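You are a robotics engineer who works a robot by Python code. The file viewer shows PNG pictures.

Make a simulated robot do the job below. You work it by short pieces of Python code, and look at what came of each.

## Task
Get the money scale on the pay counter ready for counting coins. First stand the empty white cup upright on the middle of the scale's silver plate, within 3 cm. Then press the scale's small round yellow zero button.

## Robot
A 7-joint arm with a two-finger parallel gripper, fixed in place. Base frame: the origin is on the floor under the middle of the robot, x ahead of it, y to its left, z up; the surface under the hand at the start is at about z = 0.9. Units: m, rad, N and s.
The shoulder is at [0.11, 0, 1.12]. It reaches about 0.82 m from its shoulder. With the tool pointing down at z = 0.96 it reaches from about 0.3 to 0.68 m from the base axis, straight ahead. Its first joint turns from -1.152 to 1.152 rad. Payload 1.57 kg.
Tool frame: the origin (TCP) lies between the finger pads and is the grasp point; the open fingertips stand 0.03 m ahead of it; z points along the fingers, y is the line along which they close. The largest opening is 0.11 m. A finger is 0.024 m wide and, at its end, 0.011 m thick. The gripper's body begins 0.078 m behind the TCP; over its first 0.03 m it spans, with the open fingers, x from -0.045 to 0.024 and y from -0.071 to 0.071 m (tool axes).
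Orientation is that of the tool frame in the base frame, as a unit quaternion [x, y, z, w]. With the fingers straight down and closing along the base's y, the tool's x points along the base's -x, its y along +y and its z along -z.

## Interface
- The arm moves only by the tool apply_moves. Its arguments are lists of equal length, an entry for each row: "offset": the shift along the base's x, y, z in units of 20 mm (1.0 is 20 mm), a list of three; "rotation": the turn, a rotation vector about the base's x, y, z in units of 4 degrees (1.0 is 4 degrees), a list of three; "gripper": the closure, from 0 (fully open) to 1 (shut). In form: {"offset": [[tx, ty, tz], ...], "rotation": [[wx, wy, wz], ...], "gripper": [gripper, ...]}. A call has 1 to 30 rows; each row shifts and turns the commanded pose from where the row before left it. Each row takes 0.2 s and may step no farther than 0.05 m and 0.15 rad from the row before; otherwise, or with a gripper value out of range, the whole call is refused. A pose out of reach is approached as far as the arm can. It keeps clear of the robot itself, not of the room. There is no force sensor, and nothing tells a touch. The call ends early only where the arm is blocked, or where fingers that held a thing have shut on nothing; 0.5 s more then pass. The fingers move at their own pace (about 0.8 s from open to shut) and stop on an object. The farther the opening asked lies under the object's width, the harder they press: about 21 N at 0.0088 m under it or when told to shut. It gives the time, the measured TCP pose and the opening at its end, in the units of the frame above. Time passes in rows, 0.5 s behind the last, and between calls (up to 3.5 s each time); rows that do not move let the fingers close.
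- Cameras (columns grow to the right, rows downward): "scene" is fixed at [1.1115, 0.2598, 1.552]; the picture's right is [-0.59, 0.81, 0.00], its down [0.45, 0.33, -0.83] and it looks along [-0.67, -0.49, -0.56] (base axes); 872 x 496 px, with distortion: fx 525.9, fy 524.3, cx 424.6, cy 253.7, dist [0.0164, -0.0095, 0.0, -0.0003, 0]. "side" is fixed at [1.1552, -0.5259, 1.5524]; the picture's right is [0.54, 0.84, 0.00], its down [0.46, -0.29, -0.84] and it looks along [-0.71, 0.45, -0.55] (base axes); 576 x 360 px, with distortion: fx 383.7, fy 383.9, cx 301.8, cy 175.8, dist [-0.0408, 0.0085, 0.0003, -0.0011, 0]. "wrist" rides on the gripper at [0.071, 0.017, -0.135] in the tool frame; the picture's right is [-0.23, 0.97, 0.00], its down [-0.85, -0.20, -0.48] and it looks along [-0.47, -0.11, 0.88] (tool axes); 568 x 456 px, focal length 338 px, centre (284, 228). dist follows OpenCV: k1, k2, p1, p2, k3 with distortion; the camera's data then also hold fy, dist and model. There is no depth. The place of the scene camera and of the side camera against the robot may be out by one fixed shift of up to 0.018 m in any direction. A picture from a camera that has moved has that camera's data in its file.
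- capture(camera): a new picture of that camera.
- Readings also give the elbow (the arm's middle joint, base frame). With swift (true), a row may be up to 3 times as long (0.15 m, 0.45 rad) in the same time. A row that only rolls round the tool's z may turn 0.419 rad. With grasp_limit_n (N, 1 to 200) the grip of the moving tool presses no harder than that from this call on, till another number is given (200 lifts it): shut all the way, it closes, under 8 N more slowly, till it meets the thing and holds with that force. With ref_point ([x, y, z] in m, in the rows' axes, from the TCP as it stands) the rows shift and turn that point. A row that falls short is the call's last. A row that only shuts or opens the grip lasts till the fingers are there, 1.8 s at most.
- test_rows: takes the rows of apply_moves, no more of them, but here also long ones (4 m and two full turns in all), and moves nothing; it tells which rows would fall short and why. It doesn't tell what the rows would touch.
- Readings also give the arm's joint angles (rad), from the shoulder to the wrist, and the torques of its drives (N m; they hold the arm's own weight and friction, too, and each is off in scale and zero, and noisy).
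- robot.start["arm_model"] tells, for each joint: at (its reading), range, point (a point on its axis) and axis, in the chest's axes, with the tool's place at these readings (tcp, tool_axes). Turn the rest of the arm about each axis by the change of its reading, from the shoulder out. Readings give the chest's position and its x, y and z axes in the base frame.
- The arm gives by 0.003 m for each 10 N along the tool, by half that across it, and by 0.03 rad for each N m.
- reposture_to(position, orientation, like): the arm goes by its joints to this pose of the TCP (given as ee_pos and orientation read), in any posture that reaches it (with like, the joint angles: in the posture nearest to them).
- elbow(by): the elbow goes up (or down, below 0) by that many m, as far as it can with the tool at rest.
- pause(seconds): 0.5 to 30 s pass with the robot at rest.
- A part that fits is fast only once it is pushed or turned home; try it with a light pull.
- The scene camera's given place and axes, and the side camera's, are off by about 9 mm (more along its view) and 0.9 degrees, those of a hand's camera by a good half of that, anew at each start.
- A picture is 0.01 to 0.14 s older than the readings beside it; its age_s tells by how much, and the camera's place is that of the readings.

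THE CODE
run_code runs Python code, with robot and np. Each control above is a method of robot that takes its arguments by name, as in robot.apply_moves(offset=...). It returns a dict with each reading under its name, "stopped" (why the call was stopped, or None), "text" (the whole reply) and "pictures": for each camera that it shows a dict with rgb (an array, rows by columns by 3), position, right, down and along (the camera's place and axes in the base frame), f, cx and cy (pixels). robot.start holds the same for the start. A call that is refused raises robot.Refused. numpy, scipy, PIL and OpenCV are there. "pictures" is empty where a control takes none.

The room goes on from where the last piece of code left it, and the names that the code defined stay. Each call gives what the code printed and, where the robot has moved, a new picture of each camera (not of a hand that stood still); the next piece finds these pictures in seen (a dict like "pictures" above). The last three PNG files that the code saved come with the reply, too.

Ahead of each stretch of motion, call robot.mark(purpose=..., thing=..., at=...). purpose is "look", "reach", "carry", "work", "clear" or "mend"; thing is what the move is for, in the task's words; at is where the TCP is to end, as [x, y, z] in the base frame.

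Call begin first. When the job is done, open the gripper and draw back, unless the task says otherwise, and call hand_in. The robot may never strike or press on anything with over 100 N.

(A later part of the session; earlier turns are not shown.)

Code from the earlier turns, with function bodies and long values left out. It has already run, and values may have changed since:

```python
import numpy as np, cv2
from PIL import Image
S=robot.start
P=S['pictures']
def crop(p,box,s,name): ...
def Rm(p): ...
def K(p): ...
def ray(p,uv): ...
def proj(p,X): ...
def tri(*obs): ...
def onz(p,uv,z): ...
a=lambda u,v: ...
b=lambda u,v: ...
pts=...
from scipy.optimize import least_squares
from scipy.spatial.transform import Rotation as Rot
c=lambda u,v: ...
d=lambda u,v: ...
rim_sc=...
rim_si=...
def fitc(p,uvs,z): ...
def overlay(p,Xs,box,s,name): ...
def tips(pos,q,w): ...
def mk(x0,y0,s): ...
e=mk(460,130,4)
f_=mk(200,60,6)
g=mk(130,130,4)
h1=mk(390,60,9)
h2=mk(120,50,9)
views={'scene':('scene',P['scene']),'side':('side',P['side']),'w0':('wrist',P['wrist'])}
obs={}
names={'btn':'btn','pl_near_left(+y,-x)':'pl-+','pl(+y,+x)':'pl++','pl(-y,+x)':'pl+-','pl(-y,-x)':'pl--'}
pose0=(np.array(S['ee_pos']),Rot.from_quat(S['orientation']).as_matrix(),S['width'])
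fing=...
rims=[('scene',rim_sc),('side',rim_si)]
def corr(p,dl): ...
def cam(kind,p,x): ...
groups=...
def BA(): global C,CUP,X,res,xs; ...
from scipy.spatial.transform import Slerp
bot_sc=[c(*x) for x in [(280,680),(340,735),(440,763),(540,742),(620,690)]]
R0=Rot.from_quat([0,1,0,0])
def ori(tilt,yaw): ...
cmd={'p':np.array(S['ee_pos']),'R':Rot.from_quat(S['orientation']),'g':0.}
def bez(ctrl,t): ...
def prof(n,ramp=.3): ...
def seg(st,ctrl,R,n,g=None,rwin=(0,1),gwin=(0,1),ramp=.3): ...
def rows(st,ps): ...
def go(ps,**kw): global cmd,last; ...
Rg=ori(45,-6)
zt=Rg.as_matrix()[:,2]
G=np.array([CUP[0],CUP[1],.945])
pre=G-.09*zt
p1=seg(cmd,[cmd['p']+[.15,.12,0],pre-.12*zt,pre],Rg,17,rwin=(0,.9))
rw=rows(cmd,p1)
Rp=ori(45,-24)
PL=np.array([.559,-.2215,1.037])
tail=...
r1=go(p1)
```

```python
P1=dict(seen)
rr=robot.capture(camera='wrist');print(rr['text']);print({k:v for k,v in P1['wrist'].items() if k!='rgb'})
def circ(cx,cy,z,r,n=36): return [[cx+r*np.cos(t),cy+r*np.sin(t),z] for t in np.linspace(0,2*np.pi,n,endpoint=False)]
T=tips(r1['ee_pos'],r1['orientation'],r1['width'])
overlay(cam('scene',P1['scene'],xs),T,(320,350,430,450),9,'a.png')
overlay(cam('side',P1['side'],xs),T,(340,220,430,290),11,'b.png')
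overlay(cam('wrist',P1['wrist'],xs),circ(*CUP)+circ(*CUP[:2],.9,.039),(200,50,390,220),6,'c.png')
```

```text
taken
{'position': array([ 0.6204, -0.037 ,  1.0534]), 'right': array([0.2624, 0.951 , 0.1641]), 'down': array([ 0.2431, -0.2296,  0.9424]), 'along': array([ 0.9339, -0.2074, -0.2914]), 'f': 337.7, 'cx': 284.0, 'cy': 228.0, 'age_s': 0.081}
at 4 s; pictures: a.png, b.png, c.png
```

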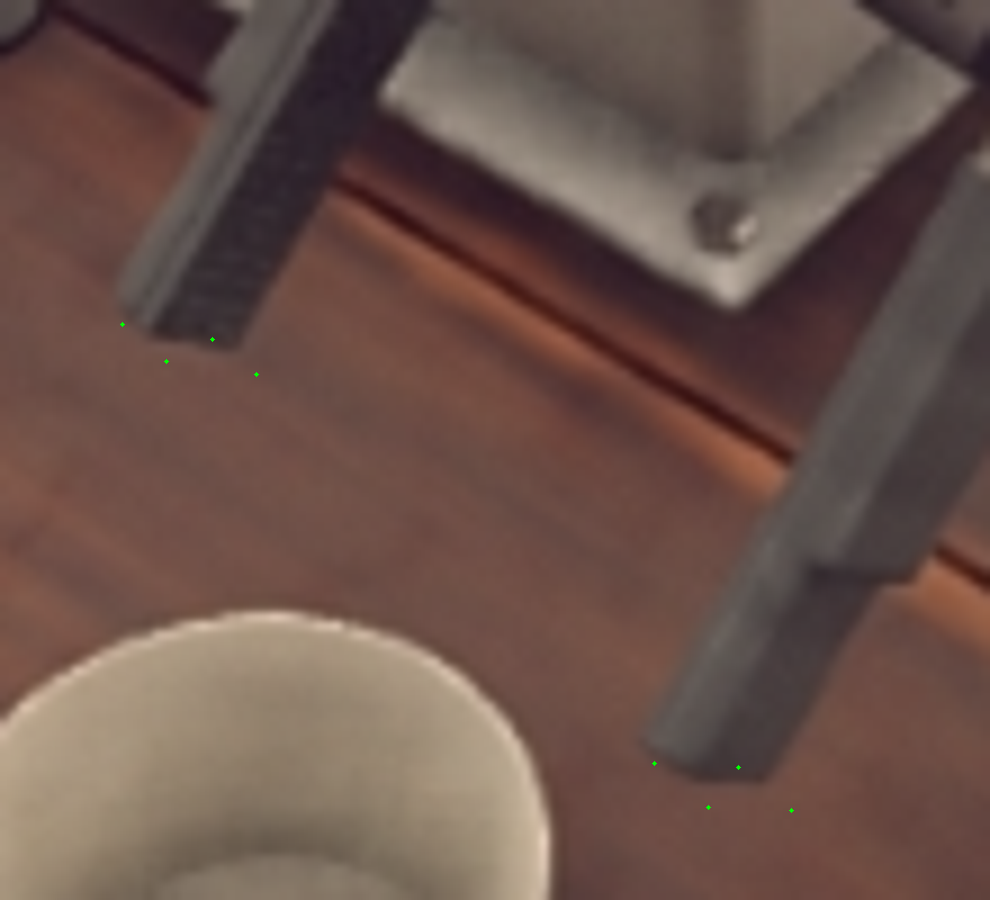

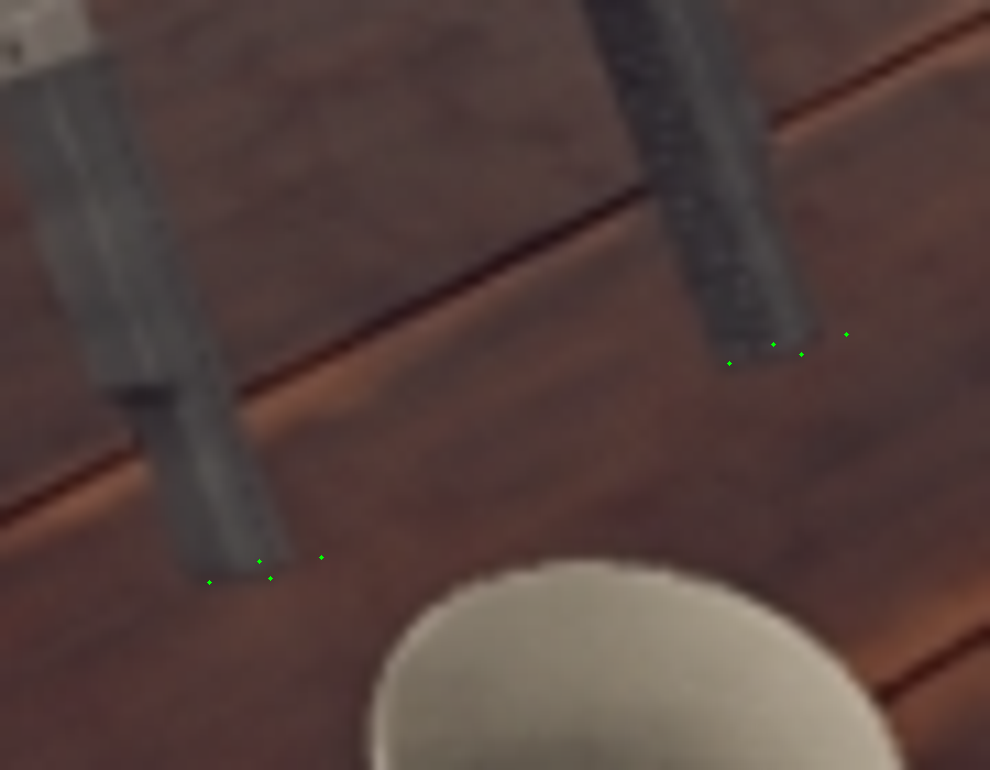

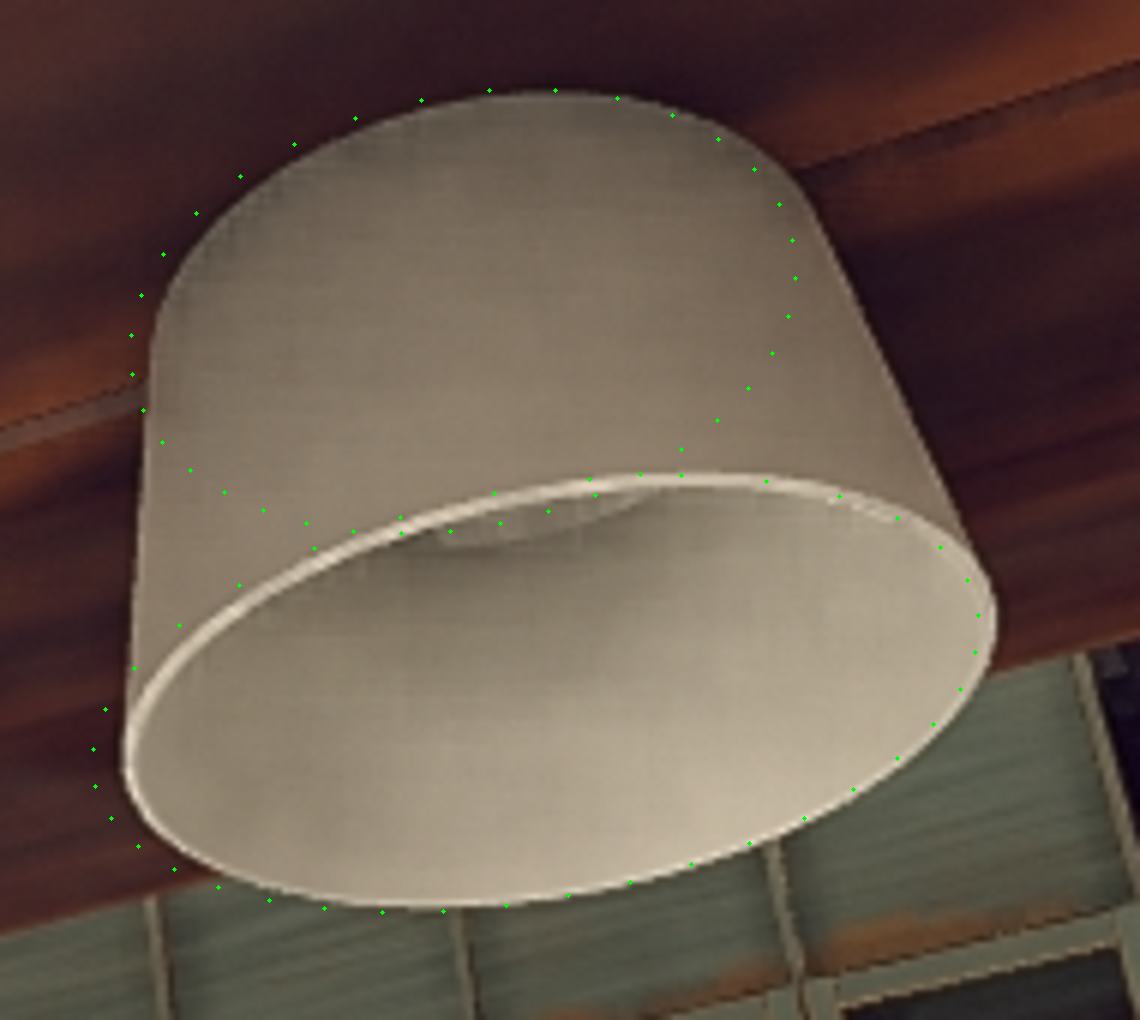

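```python
w1=mk(200,50,6)
rim_w=[w1(*x) for x in [(122,760),(150,683),(240,598),(400,520),(590,478),(760,478),(900,515),(975,565),(998,620),(960,712),(850,793),(690,866),(500,906),(330,903),(200,862)]]
q,_=fitc(cam('wrist',P1['wrist'],xs),rim_w,.952);print('cup from wrist',q,'rel',q[:2]-np.array(r1['ee_pos'][:2]),'planned',G-cmd['p'])
robot.mark(purpose="reach",thing="empty white cup",at=G.tolist())
p2=seg(cmd,[G],Rg,6,ramp=.45)
p2+=[dict(p2[-1]),dict(p2[-1],g=1.)]
r2=go(p2,grasp_limit_n=12)
```

```text
cup from wrist [ 0.8265 -0.073   0.0475] rel [ 0.0619 -0.0074] planned [ 0.0633 -0.0067 -0.0636]
time: 6.9
ee_pos: [0.8267, -0.076, 0.9439]
orientation: [0.048, 0.923, -0.02, 0.382]
width: 0.0934
joint angles: [-0.009, 1.232, -0.087, 0.86, -0.002, 0.271, 0.122]
joint torques: [-0.07, -14.39, -1.21, -4.43, -0.5, -0.88, 0.03]
elbow: [0.4366, 0.001, 1.2095]
joints allow a turn about the tool's z of: [3.316, -4.189]
chest position: [0.1095, -0.0003, 1.1195]
chest axes: [[1.0, 0.0, 0.0], [0.0, 1.0, 0.0], [0.0, 0.0, 1.0]] 
stopped None cmd [ 0.8274 -0.0754  0.945 ] [ 0.0484  0.9226 -0.02    0.3822]
at 7 s; pictures: scene, wrist, side
```

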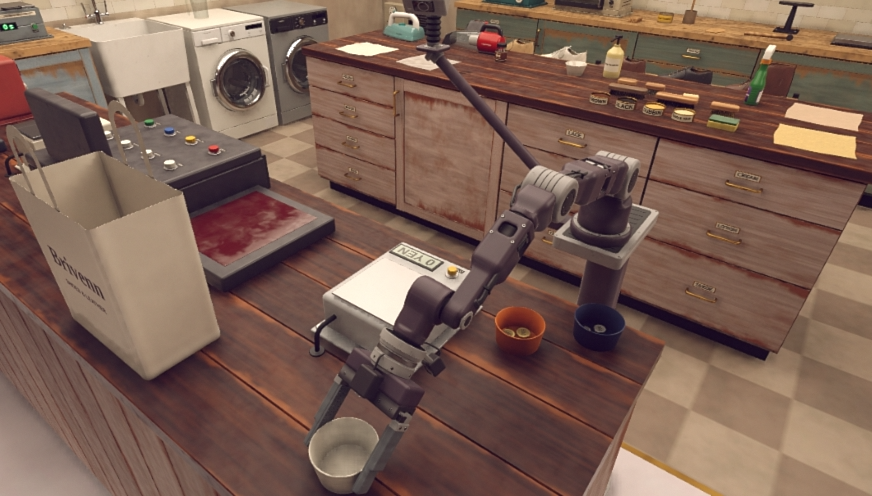

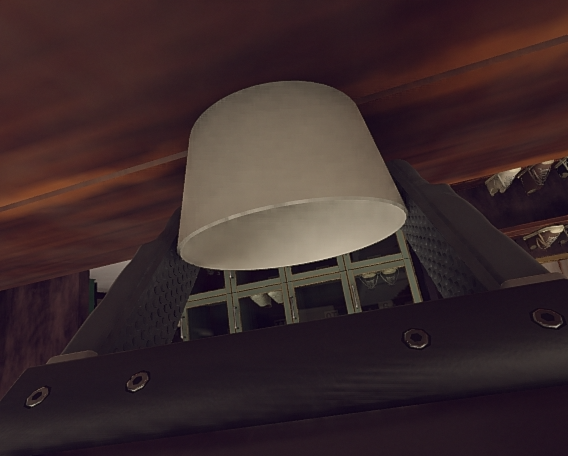

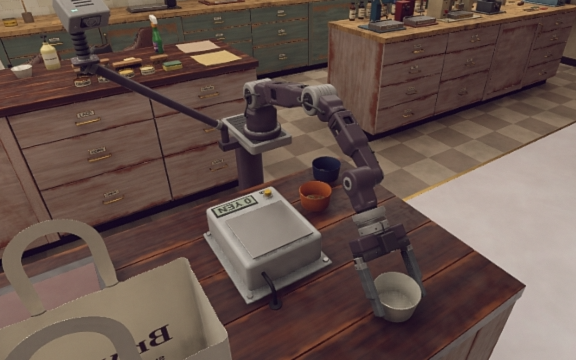

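```python
P2=dict(seen)
PC=np.mean([X[k] for k in groups[0]],axis=0);print(PC)
PL=np.array([PC[0],PC[1],PC[2]+.045])
p3=seg(cmd,[G+[-.01,0,.15],[.72,-.12,1.13],PL+[0,0,.085],PL+[0,0,.02]],Rp,16,rwin=(.2,.9))
ok=True
for q in p3:
    campos=q['p']+q['R'].apply([.071,.017,-.135])
    dx=np.hypot(max(q['p'][0]-.645,0),max(q['p'][1]+.13,0))
    print(q['p'],'horiz gap %.3f'%(dx-.05),'bottom above %.3f'%(q['p'][2]-.045-.992),campos)
    if dx<.08 and q['p'][2]-.045-.992<.015: ok=False
t=robot.test_rows(**rows(cmd,p3))['text'];print(t,ok)
if ok and 'every row' in t:
    robot.mark(purpose="carry",thing="empty white cup",at=PL.tolist())
    r3=go(p3)
```

```text
[ 0.5588 -0.2215  0.9918]
[ 0.827  -0.0754  0.9504] horiz gap 0.140 bottom above -0.087 [ 0.6839 -0.0433  0.9957]
[ 0.8253 -0.0758  0.966 ] horiz gap 0.138 bottom above -0.071 [ 0.6822 -0.0436  1.0113]
[ 0.8206 -0.0772  0.9899] horiz gap 0.133 bottom above -0.047 [ 0.6776 -0.0451  1.0351]
[ 0.811  -0.0811  1.0184] horiz gap 0.123 bottom above -0.019 [ 0.6679 -0.049   1.0636]
[ 0.7948 -0.0884  1.0464] horiz gap 0.105 bottom above 0.009 [ 0.6526 -0.0524  1.0916]
[ 0.7732 -0.099   1.0693] horiz gap 0.082 bottom above 0.032 [ 0.6324 -0.058   1.1146]
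[ 0.7478 -0.1122  1.0864] horiz gap 0.054 bottom above 0.049 [ 0.6085 -0.0661  1.1316]
[ 0.7202 -0.127   1.0979] horiz gap 0.025 bottom above 0.061 [ 0.5827 -0.0759  1.1432]
[ 0.6917 -0.1428  1.1047] horiz gap -0.003 bottom above 0.068 [ 0.5561 -0.0869  1.15  ]
[ 0.6628 -0.1593  1.1075] horiz gap -0.032 bottom above 0.071 [ 0.5293 -0.0985  1.1528]
[ 0.634  -0.176   1.1064] horiz gap -0.050 bottom above 0.069 [ 0.5028 -0.1105  1.1517]
[ 0.6059 -0.1927  1.101 ] horiz gap -0.050 bottom above 0.064 [ 0.4771 -0.1226  1.1463]
[ 0.5814 -0.2075  1.0908] horiz gap -0.050 bottom above 0.054 [ 0.455  -0.1332  1.136 ]
[ 0.565  -0.2176  1.0762] horiz gap -0.050 bottom above 0.039 [ 0.4388 -0.1428  1.1214]
[ 0.5592 -0.2212  1.0622] horiz gap -0.050 bottom above 0.025 [ 0.433  -0.1465  1.1075]
[ 0.5588 -0.2215  1.0568] horiz gap -0.050 bottom above 0.020 [ 0.4326 -0.1467  1.1021]
every row is in reach True
time: 10.8
ee_pos: [0.5598, -0.2215, 1.0564]
orientation: [0.192, 0.905, -0.078, 0.373]
width: 0.0931
joint angles: [0.276, 0.461, -0.082, 2.068, 0.126, -0.166, -0.049]
joint torques: [-0.28, -8.75, -0.79, -3.97, -0.39, -0.84, 0.06]
elbow: [0.2765, -0.0503, 1.4079]
joints allow a turn about the tool's z of: [5.934, -4.887]
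chest position: [0.1095, -0.0003, 1.1195]
chest axes: [[1.0, 0.0, 0.0], [0.0, 1.0, 0.0], [0.0, 0.0, 1.0]] 
stopped None cmd [ 0.5588 -0.2215  1.0568] [ 0.1921  0.9037 -0.0796  0.3743]
at 11 s; pictures: scene, wrist, side
```

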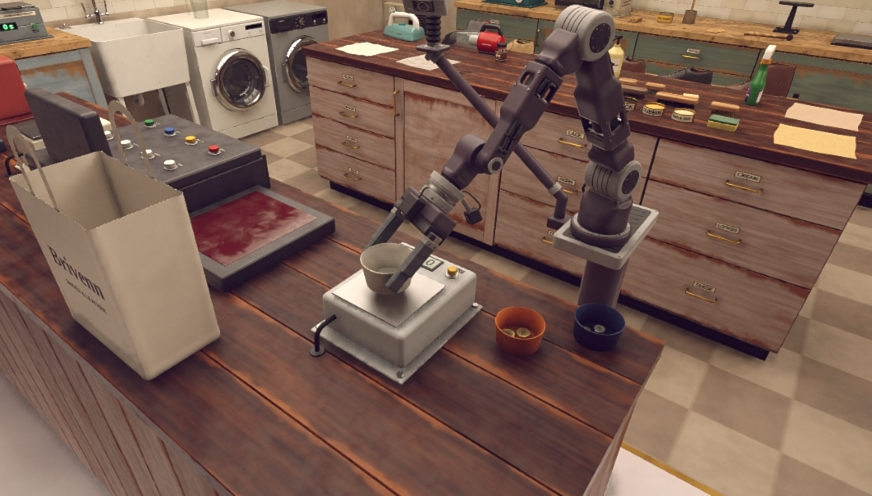

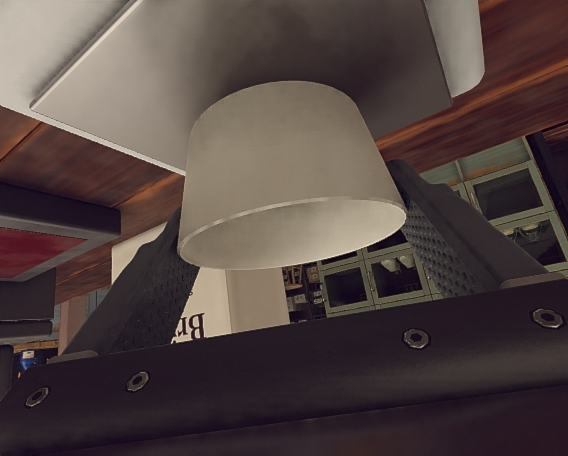

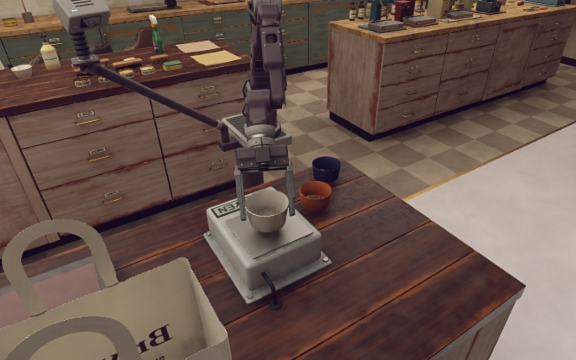

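```python
P3=dict(seen)
cw=cam('wrist',P3['wrist'],xs)
overlay(cw,[X[k] for k in groups[0]]+circ(*cmd['p'][:2],cmd['p'][2]-.045,.039)+circ(*cmd['p'][:2],cmd['p'][2]+.007,.0475),(0,0,568,300),3,'a.png')
print(onz(cw,(29.5,108.5),.992),onz(cw,(452.5,107),.992))
```

```text
[ 0.4873 -0.2963  0.992 ] [ 0.635  -0.1486  0.992 ]
at 11 s; pictures: a.png
```

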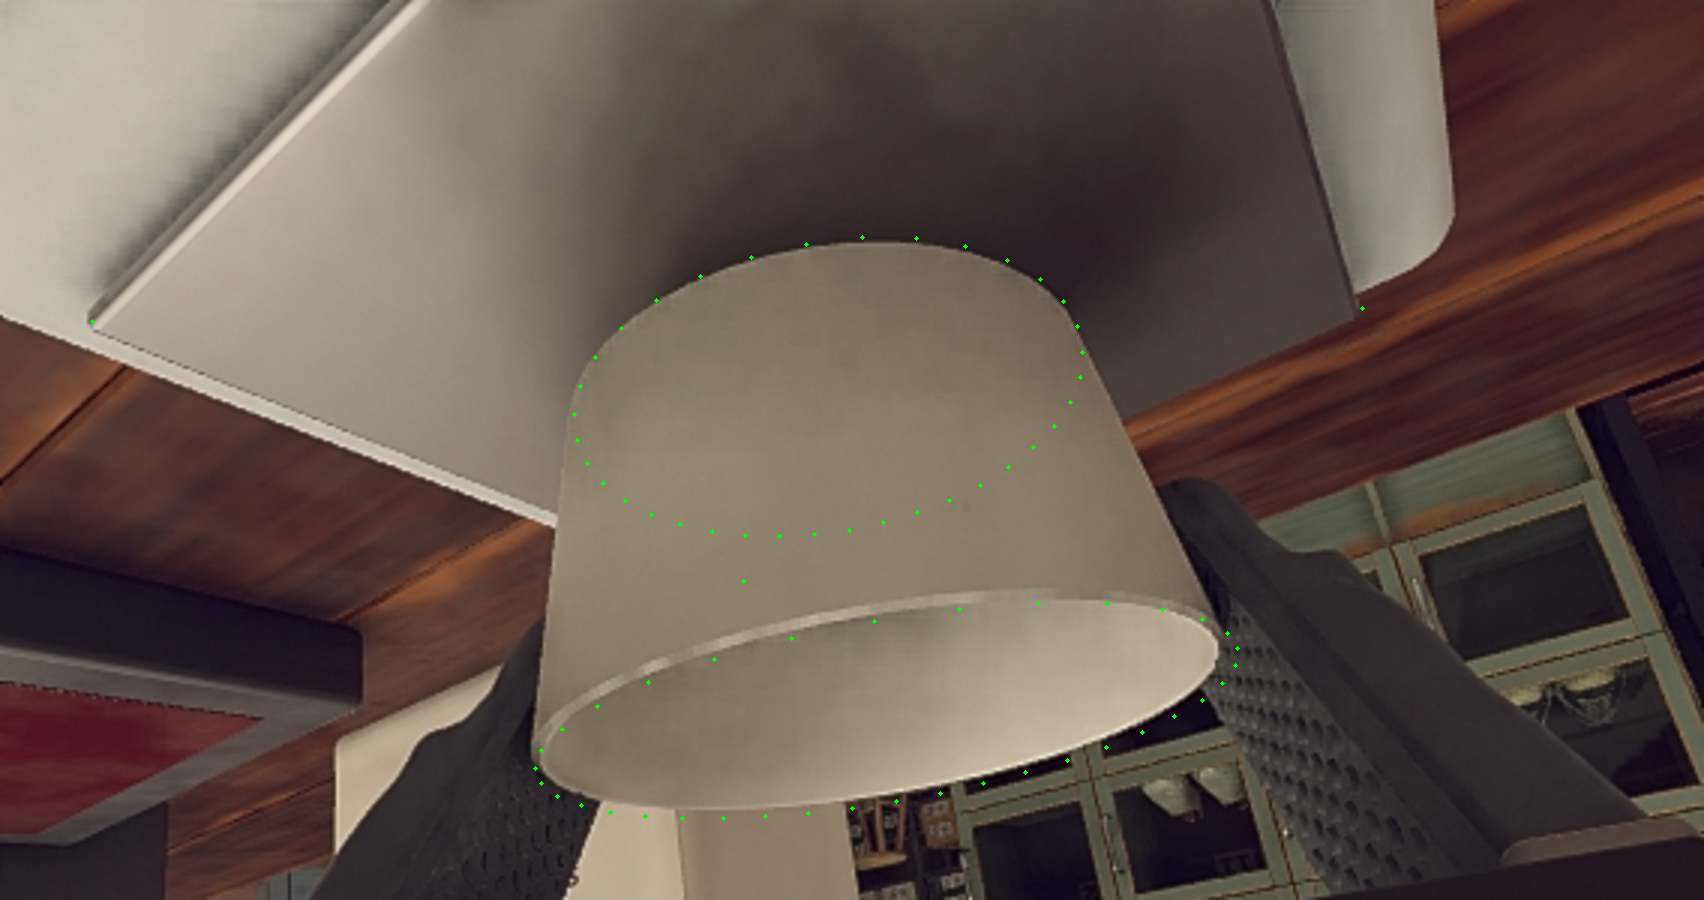

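```python
PLd=PL-[0,0,.0015]
robot.mark(purpose="carry",thing="empty white cup",at=PLd.tolist())
r4=go(seg(cmd,[PLd],Rp,4,ramp=.5))
robot.mark(purpose="clear",thing="empty white cup",at=PLd.tolist())
r5=go([dict(cmd,g=0.)])
```

```text
time: 12.1
ee_pos: [0.5575, -0.2213, 1.0356]
orientation: [0.191, 0.904, -0.079, 0.375]
width: 0.0931
joint angles: [0.3, 0.508, -0.054, 2.098, 0.126, -0.248, -0.052]
joint torques: [0.29, -6.83, -0.41, -2.7, -0.21, -0.51, 0.02]
elbow: [0.2866, -0.0599, 1.4012]
joints allow a turn about the tool's z of: [4.538, -4.887]
chest position: [0.1095, -0.0003, 1.1195]
chest axes: [[1.0, 0.0, 0.0], [0.0, 1.0, 0.0], [0.0, 0.0, 1.0]] 
stopped None cmd [ 0.5588 -0.2215  1.0353] [ 0.1921  0.9037 -0.0796  0.3743]
time: 12.9
ee_pos: [0.5574, -0.2213, 1.0353]
orientation: [0.191, 0.904, -0.079, 0.375]
width: 0.11
joint angles: [0.3, 0.508, -0.054, 2.1, 0.126, -0.25, -0.052]
joint torques: [0.04, -8.1, -0.54, -3.2, -0.32, -0.94, 0.03]
elbow: [0.2866, -0.0599, 1.4012]
joints allow a turn about the tool's z of: [4.538, -4.887]
chest position: [0.1095, -0.0003, 1.1195]
chest axes: [[1.0, 0.0, 0.0], [0.0, 1.0, 0.0], [0.0, 0.0, 1.0]] 
stopped None cmd [ 0.5588 -0.2215  1.0353] [ 0.1921  0.9037 -0.0796  0.3743]
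at 13 s; pictures: scene, wrist, side
```

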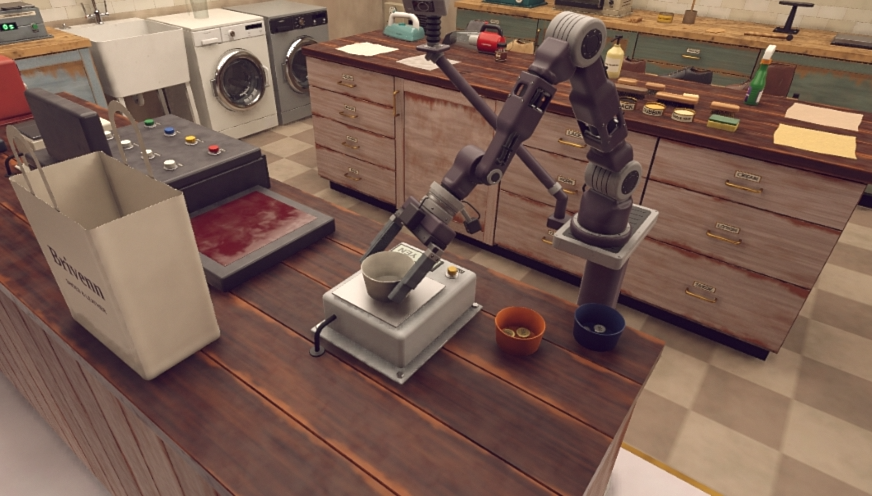

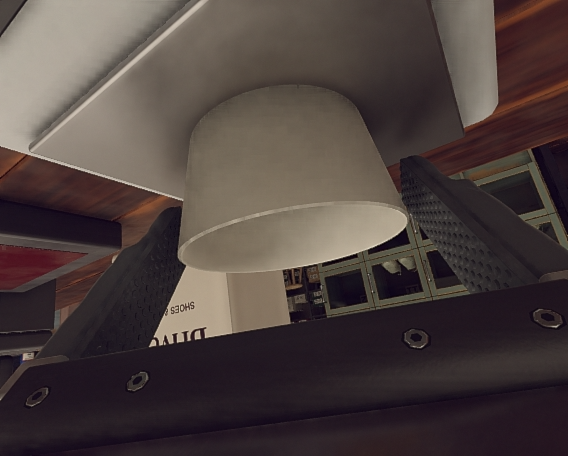

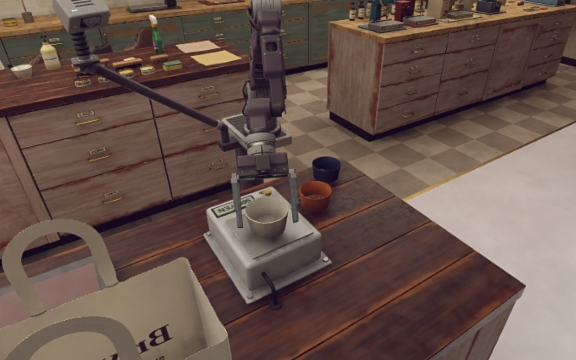

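```python
B=X['btn'].copy();Rb=ori(0,-24);zp=Rp.as_matrix()[:,2]
above=B+[0,0,.03+.03]
p4=seg(cmd,[cmd['p']-.09*zp+[0,0,.02],above+[0,0,.07],above],Rb,13,g=1.,rwin=(.12,1),gwin=(.5,.9))
rw=rows(cmd,p4);print(np.linalg.norm(rw['rotation'],axis=1)*4)
for q in p4:
    tip=q['p']+q['R'].apply([0,0,.03]);print(q['p'],'tip dist %.3f z %.3f g %.2f'%(np.linalg.norm(tip[:2]-PC[:2]),tip[2],q['g']))
t=robot.test_rows(**rw)['text'];print(t)
if 'every row' in t and (np.linalg.norm(rw['rotation'],axis=1)*4).max()<8.5:
    robot.mark(purpose="reach",thing="yellow zero button",at=above.tolist())
    r6=go(p4)
```

```text
[0.     0.     1.9511 4.9481 5.013  5.013  5.013  5.013  5.013  4.9481
 4.237  2.8477 1.0027]
[ 0.5567 -0.2206  1.0382] tip dist 0.019 z 1.017 g 0.00
[ 0.5509 -0.2179  1.0463] tip dist 0.013 z 1.025 g 0.00
[ 0.5418 -0.2137  1.0579] tip dist 0.002 z 1.036 g 0.00
[ 0.5305 -0.2082  1.0707] tip dist 0.013 z 1.047 g 0.00
[ 0.5184 -0.202   1.0828] tip dist 0.028 z 1.058 g 0.00
[ 0.5053 -0.1951  1.0934] tip dist 0.045 z 1.067 g 0.00
[ 0.4912 -0.1873  1.1017] tip dist 0.064 z 1.074 g 0.12
[ 0.4759 -0.1786  1.1059] tip dist 0.084 z 1.077 g 0.37
[ 0.4609 -0.1697  1.1019] tip dist 0.104 z 1.073 g 0.61
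[ 0.4511 -0.1638  1.0885] tip dist 0.118 z 1.059 g 0.85
[ 0.4475 -0.1615  1.0737] tip dist 0.124 z 1.044 g 1.00
[ 0.4468 -0.161   1.0635] tip dist 0.127 z 1.033 g 1.00
[ 0.4467 -0.161   1.0598] tip dist 0.127 z 1.030 g 1.00
every row is in reach
time: 16.0
ee_pos: [0.4444, -0.1608, 1.0598]
orientation: [0.206, 0.978, 0.003, -0.001]
width: 0.0745
joint angles: [0.211, 0.417, -0.159, 1.78, 0.084, 0.953, 0.012]
joint torques: [0.03, -7.42, -0.58, -3.94, -0.5, 0.08, 0.04]
elbow: [0.2664, -0.0385, 1.4176]
joints allow a turn about the tool's z of: [3.84, -3.665]
chest position: [0.1095, -0.0003, 1.1195]
chest axes: [[1.0, 0.0, 0.0], [0.0, 1.0, 0.0], [0.0, 0.0, 1.0]] 
stopped None cmd [ 0.4467 -0.161   1.0598] [0.2079 0.9781 0.     0.    ]
at 16 s; pictures: scene, wrist, side
```

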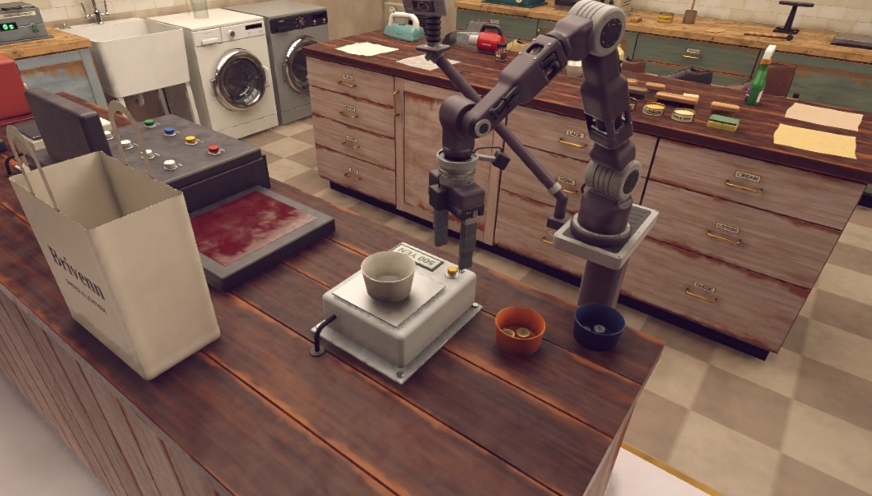

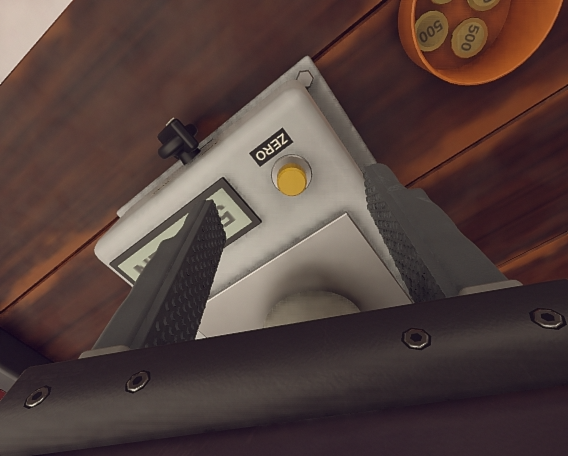

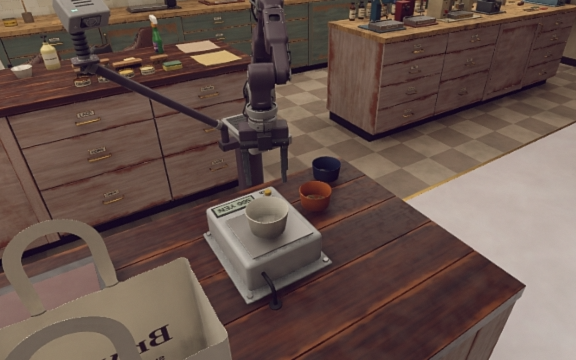

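```python
P4=dict(seen);cw=cam('wrist',P4['wrist'],xs)
overlay(cw,circ(*B,.008,16)+[B,X['pl-+'],X['disp1'],X['disp3']],(210,130,370,240),7,'a.png')
rr=robot.capture(camera='wrist');Image.fromarray(rr['pictures']['wrist']['rgb']).save('b.png')
overlay(C['scene'],circ(*PC[:2],PC[2]+.051,.0475)+circ(*PC[:2],PC[2],.039),(320,225,490,340),6,'c.png')
print(tri((cw,(291.5,181.5)),(C['scene'],obs['btn']['scene']),(C['side'],obs['btn']['side'])))
print(P4['wrist']['position']-Rot.from_quat(r6['orientation']).apply([.071,.017,-.135]))
```

```text
(array([ 0.4473, -0.1609,  1.0001]), [np.float64(0.00023301176853646527), np.float64(0.0004423606277339424), np.float64(0.00038348148331019733)])
[ 0.4447 -0.1617  1.0602]
at 18 s; pictures: a.png, b.png, c.png
```

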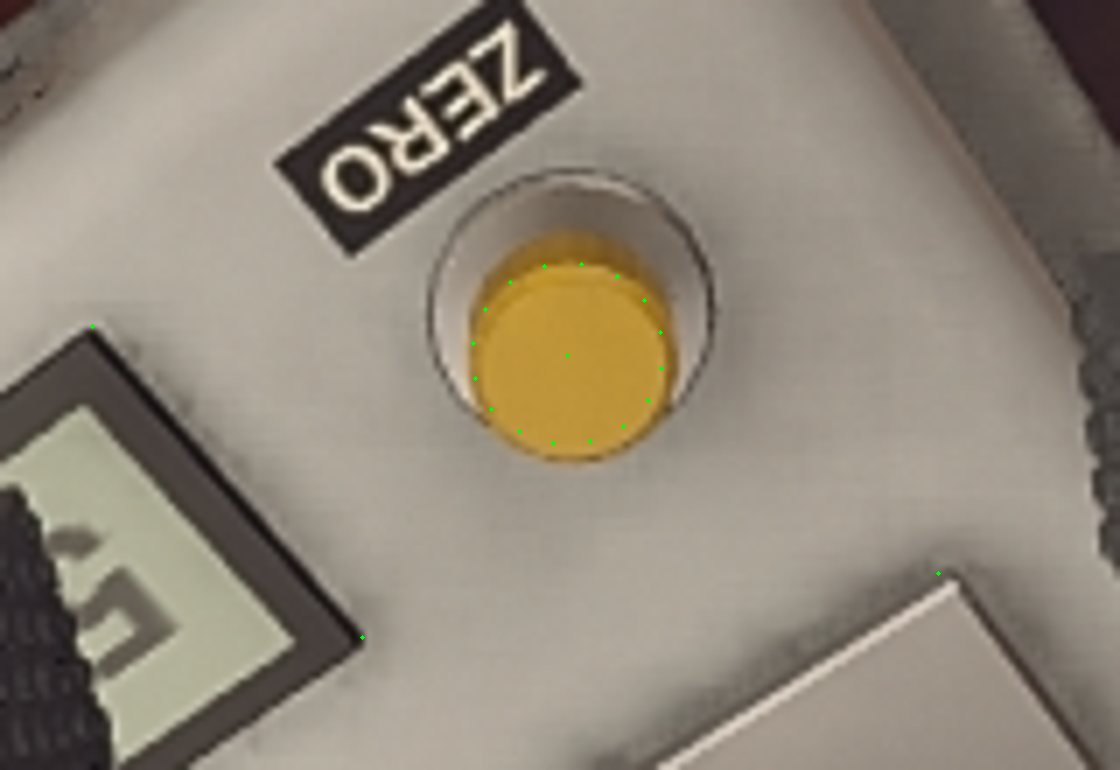

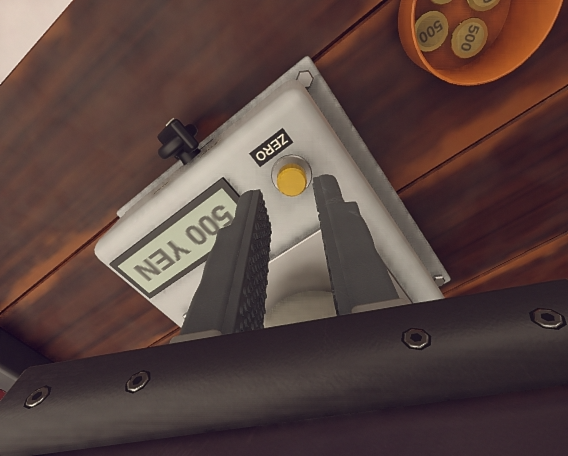

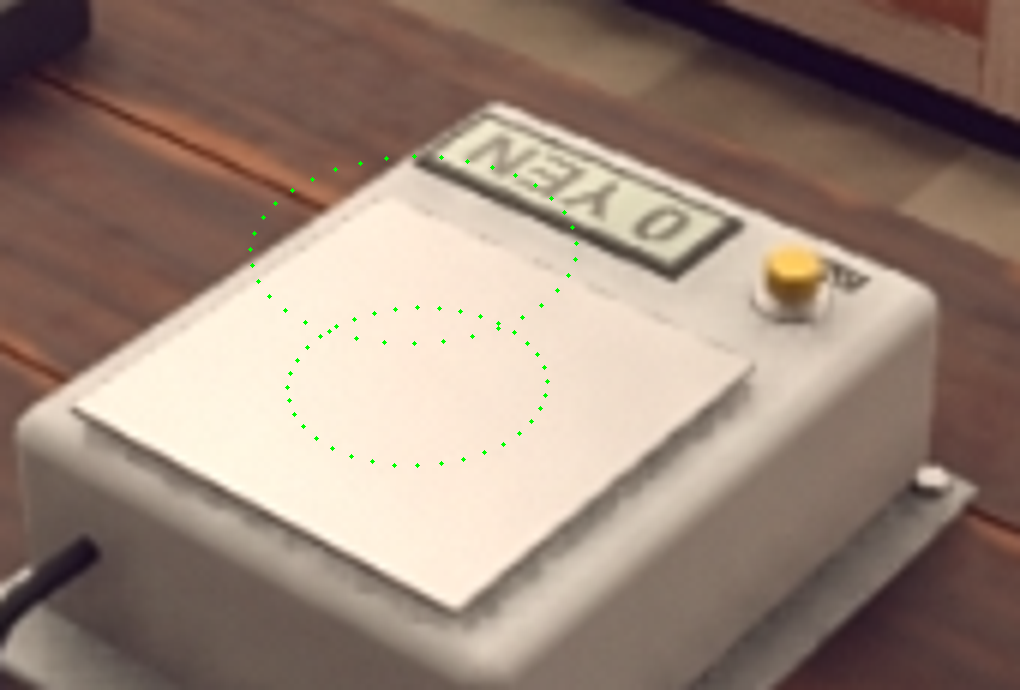

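```python
press=np.array([.4482,-.161,1.022])
robot.mark(purpose="work",thing="yellow zero button",at=press.tolist())
r7=go(seg(cmd,[press+[0,0,.02],press],Rb,8,ramp=.45),grasp_limit_n=200)
```

```text
time: 20.0
ee_pos: [0.4472, -0.1622, 1.0264]
orientation: [0.208, 0.978, 0.002, 0.0]
width: 0.0
joint angles: [0.216, 0.478, -0.154, 1.834, 0.099, 0.838, -0.002]
joint torques: [0.18, -4.81, -0.26, -2.37, -0.11, -0.32, 0.02]
elbow: [0.2827, -0.046, 1.4069]
joints allow a turn about the tool's z of: [3.84, -3.665]
chest position: [0.1094, -0.0002, 1.1195]
chest axes: [[1.0, 0.0, 0.0001], [0.0, 1.0, 0.0], [-0.0001, 0.0, 1.0]] 
stopped None cmd [ 0.4482 -0.161   1.022 ] [ 0.2079  0.9781 -0.      0.    ]
at 20 s; pictures: scene, wrist, side
```

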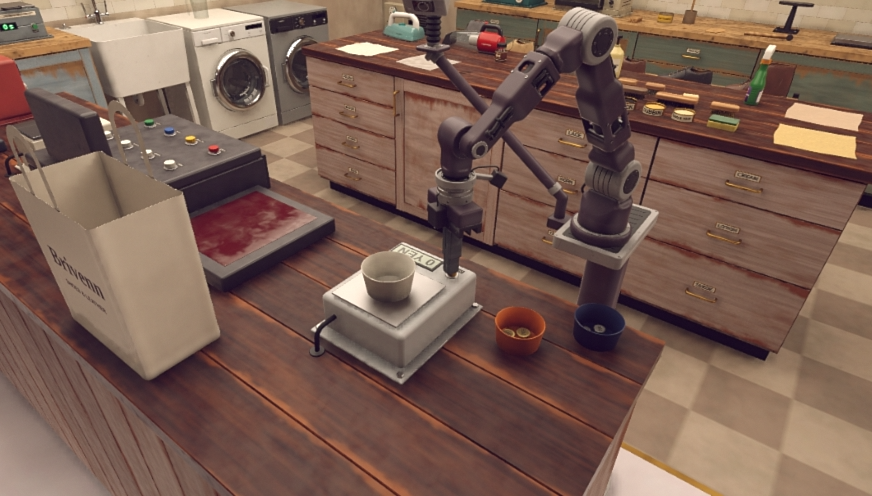

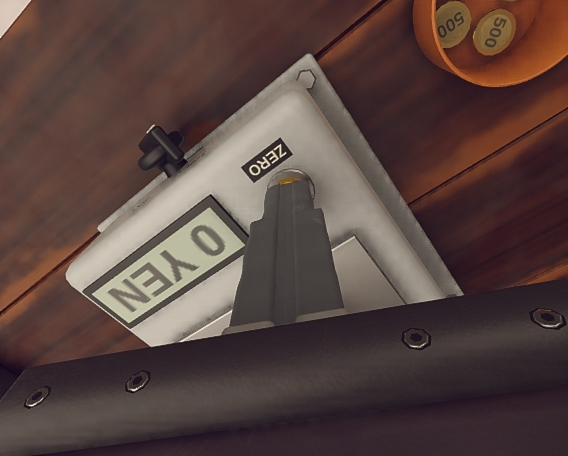

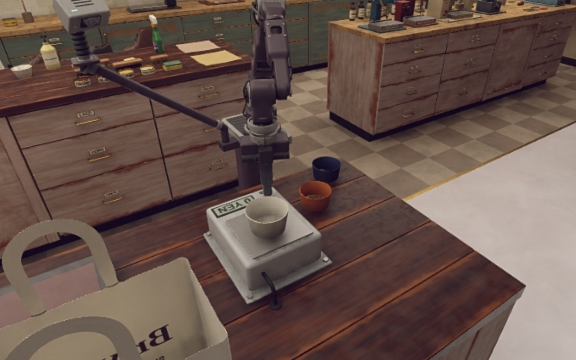

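```python
end=np.array([.41,-.15,1.18])
robot.mark(purpose="clear",thing="yellow zero button",at=end.tolist())
r8=go(seg(cmd,[cmd['p']+[0,0,.09],end],Rb,7,g=0.,gwin=(.25,.85),ramp=.4))
```

```text
time: 21.8
ee_pos: [0.4071, -0.1488, 1.1786]
orientation: [0.207, 0.978, 0.001, 0.001]
width: 0.1099
joint angles: [0.19, 0.183, -0.168, 1.621, 0.033, 1.339, 0.054]
joint torques: [-0.4, -5.62, -0.42, -4.64, -0.57, 0.09, 0.09]
elbow: [0.1935, -0.0203, 1.4491]
joints allow a turn about the tool's z of: [3.84, -3.142]
chest position: [0.1095, -0.0003, 1.1195]
chest axes: [[1.0, 0.0, 0.0], [0.0, 1.0, 0.0], [0.0, 0.0, 1.0]] 
stopped None cmd [ 0.41 -0.15  1.18] [0.2079 0.9781 0.     0.    ]
at 22 s; pictures: scene, wrist, side
```

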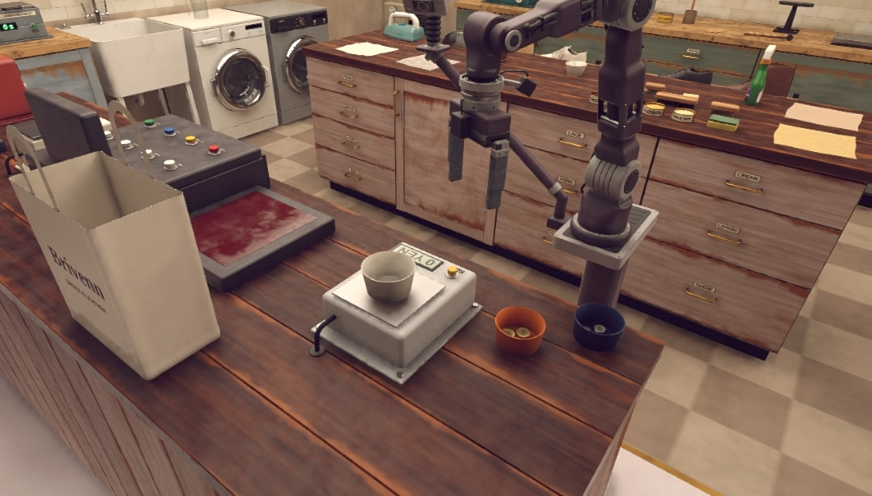

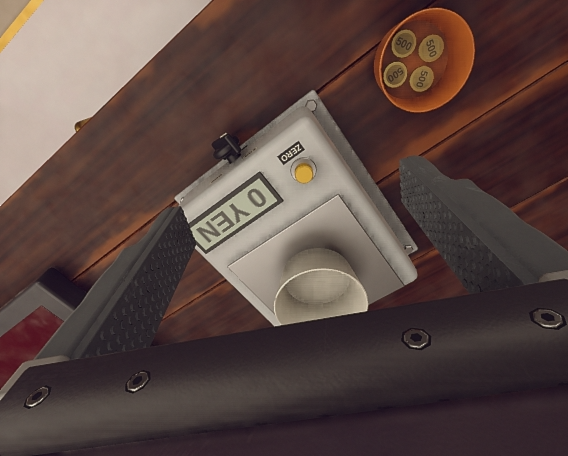

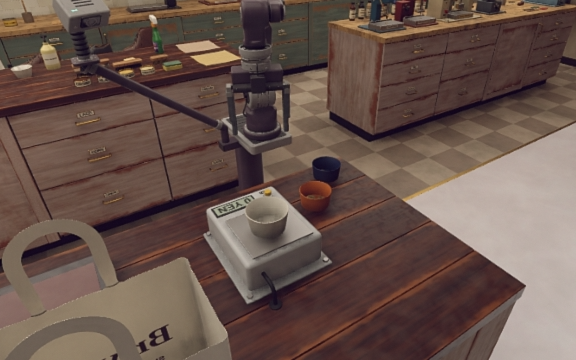

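```python
ps=robot.capture(camera='scene')['pictures']['scene'];pd=robot.capture(camera='side')['pictures']['side']
M=circ(*PC[:2],PC[2]+.051,.0475)+circ(*PC[:2],PC[2],.039)
overlay(cam('scene',ps,xs),M,(320,225,490,340),6,'a.png')
overlay(cam('side',pd,xs),M,(200,175,330,275),7,'b.png')
Image.fromarray(np.clip(abs(ps['rgb'].astype(int)-P['scene']['rgb'])*3,0,255).astype('uint8')).save('c.png')
```

```text
at 22 s; pictures: a.png, b.png, c.png
```

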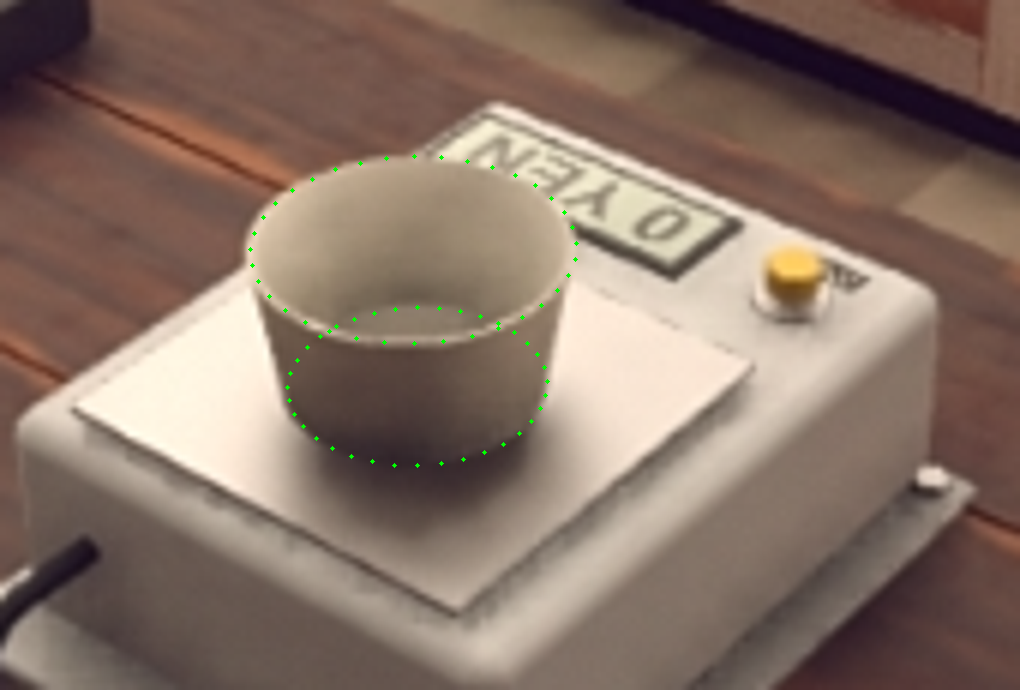

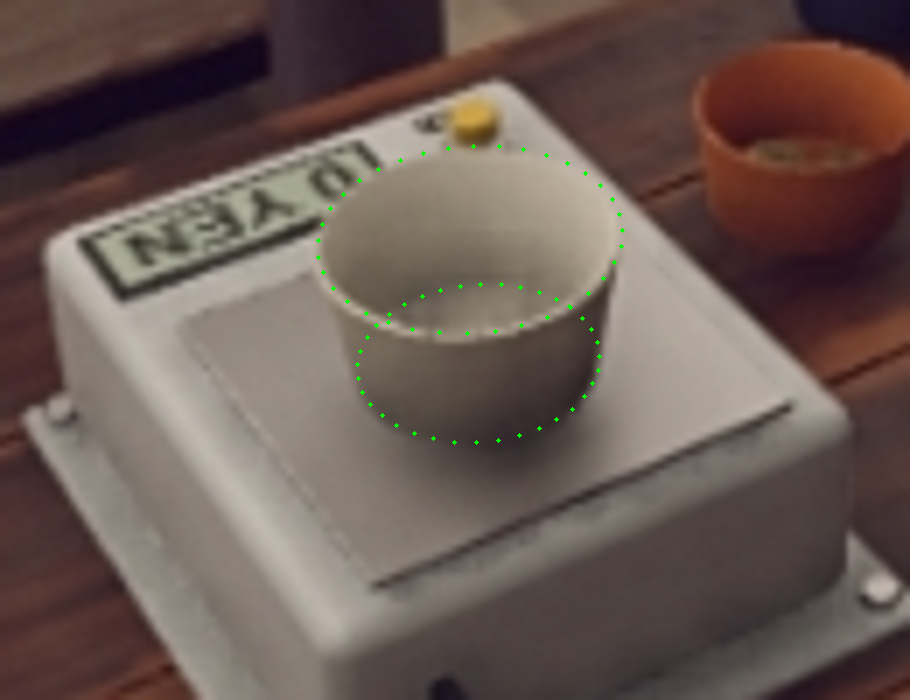

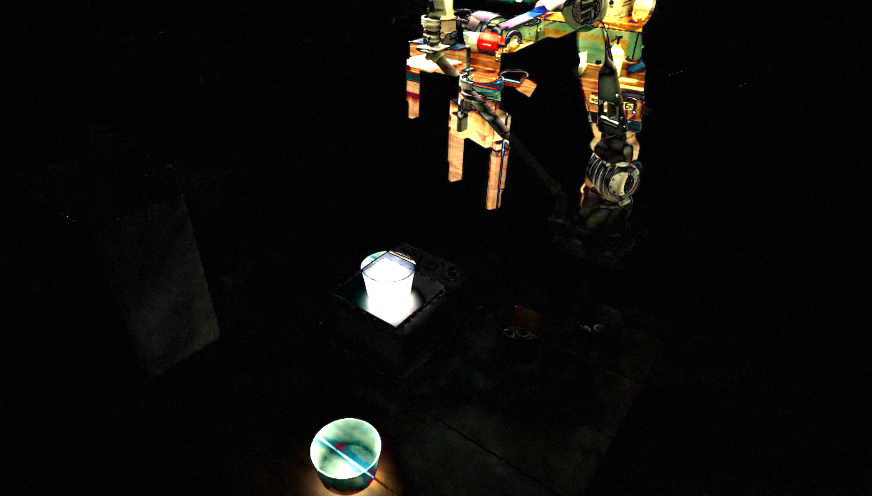

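Request:
hand_in()

```text
Handed in.
```

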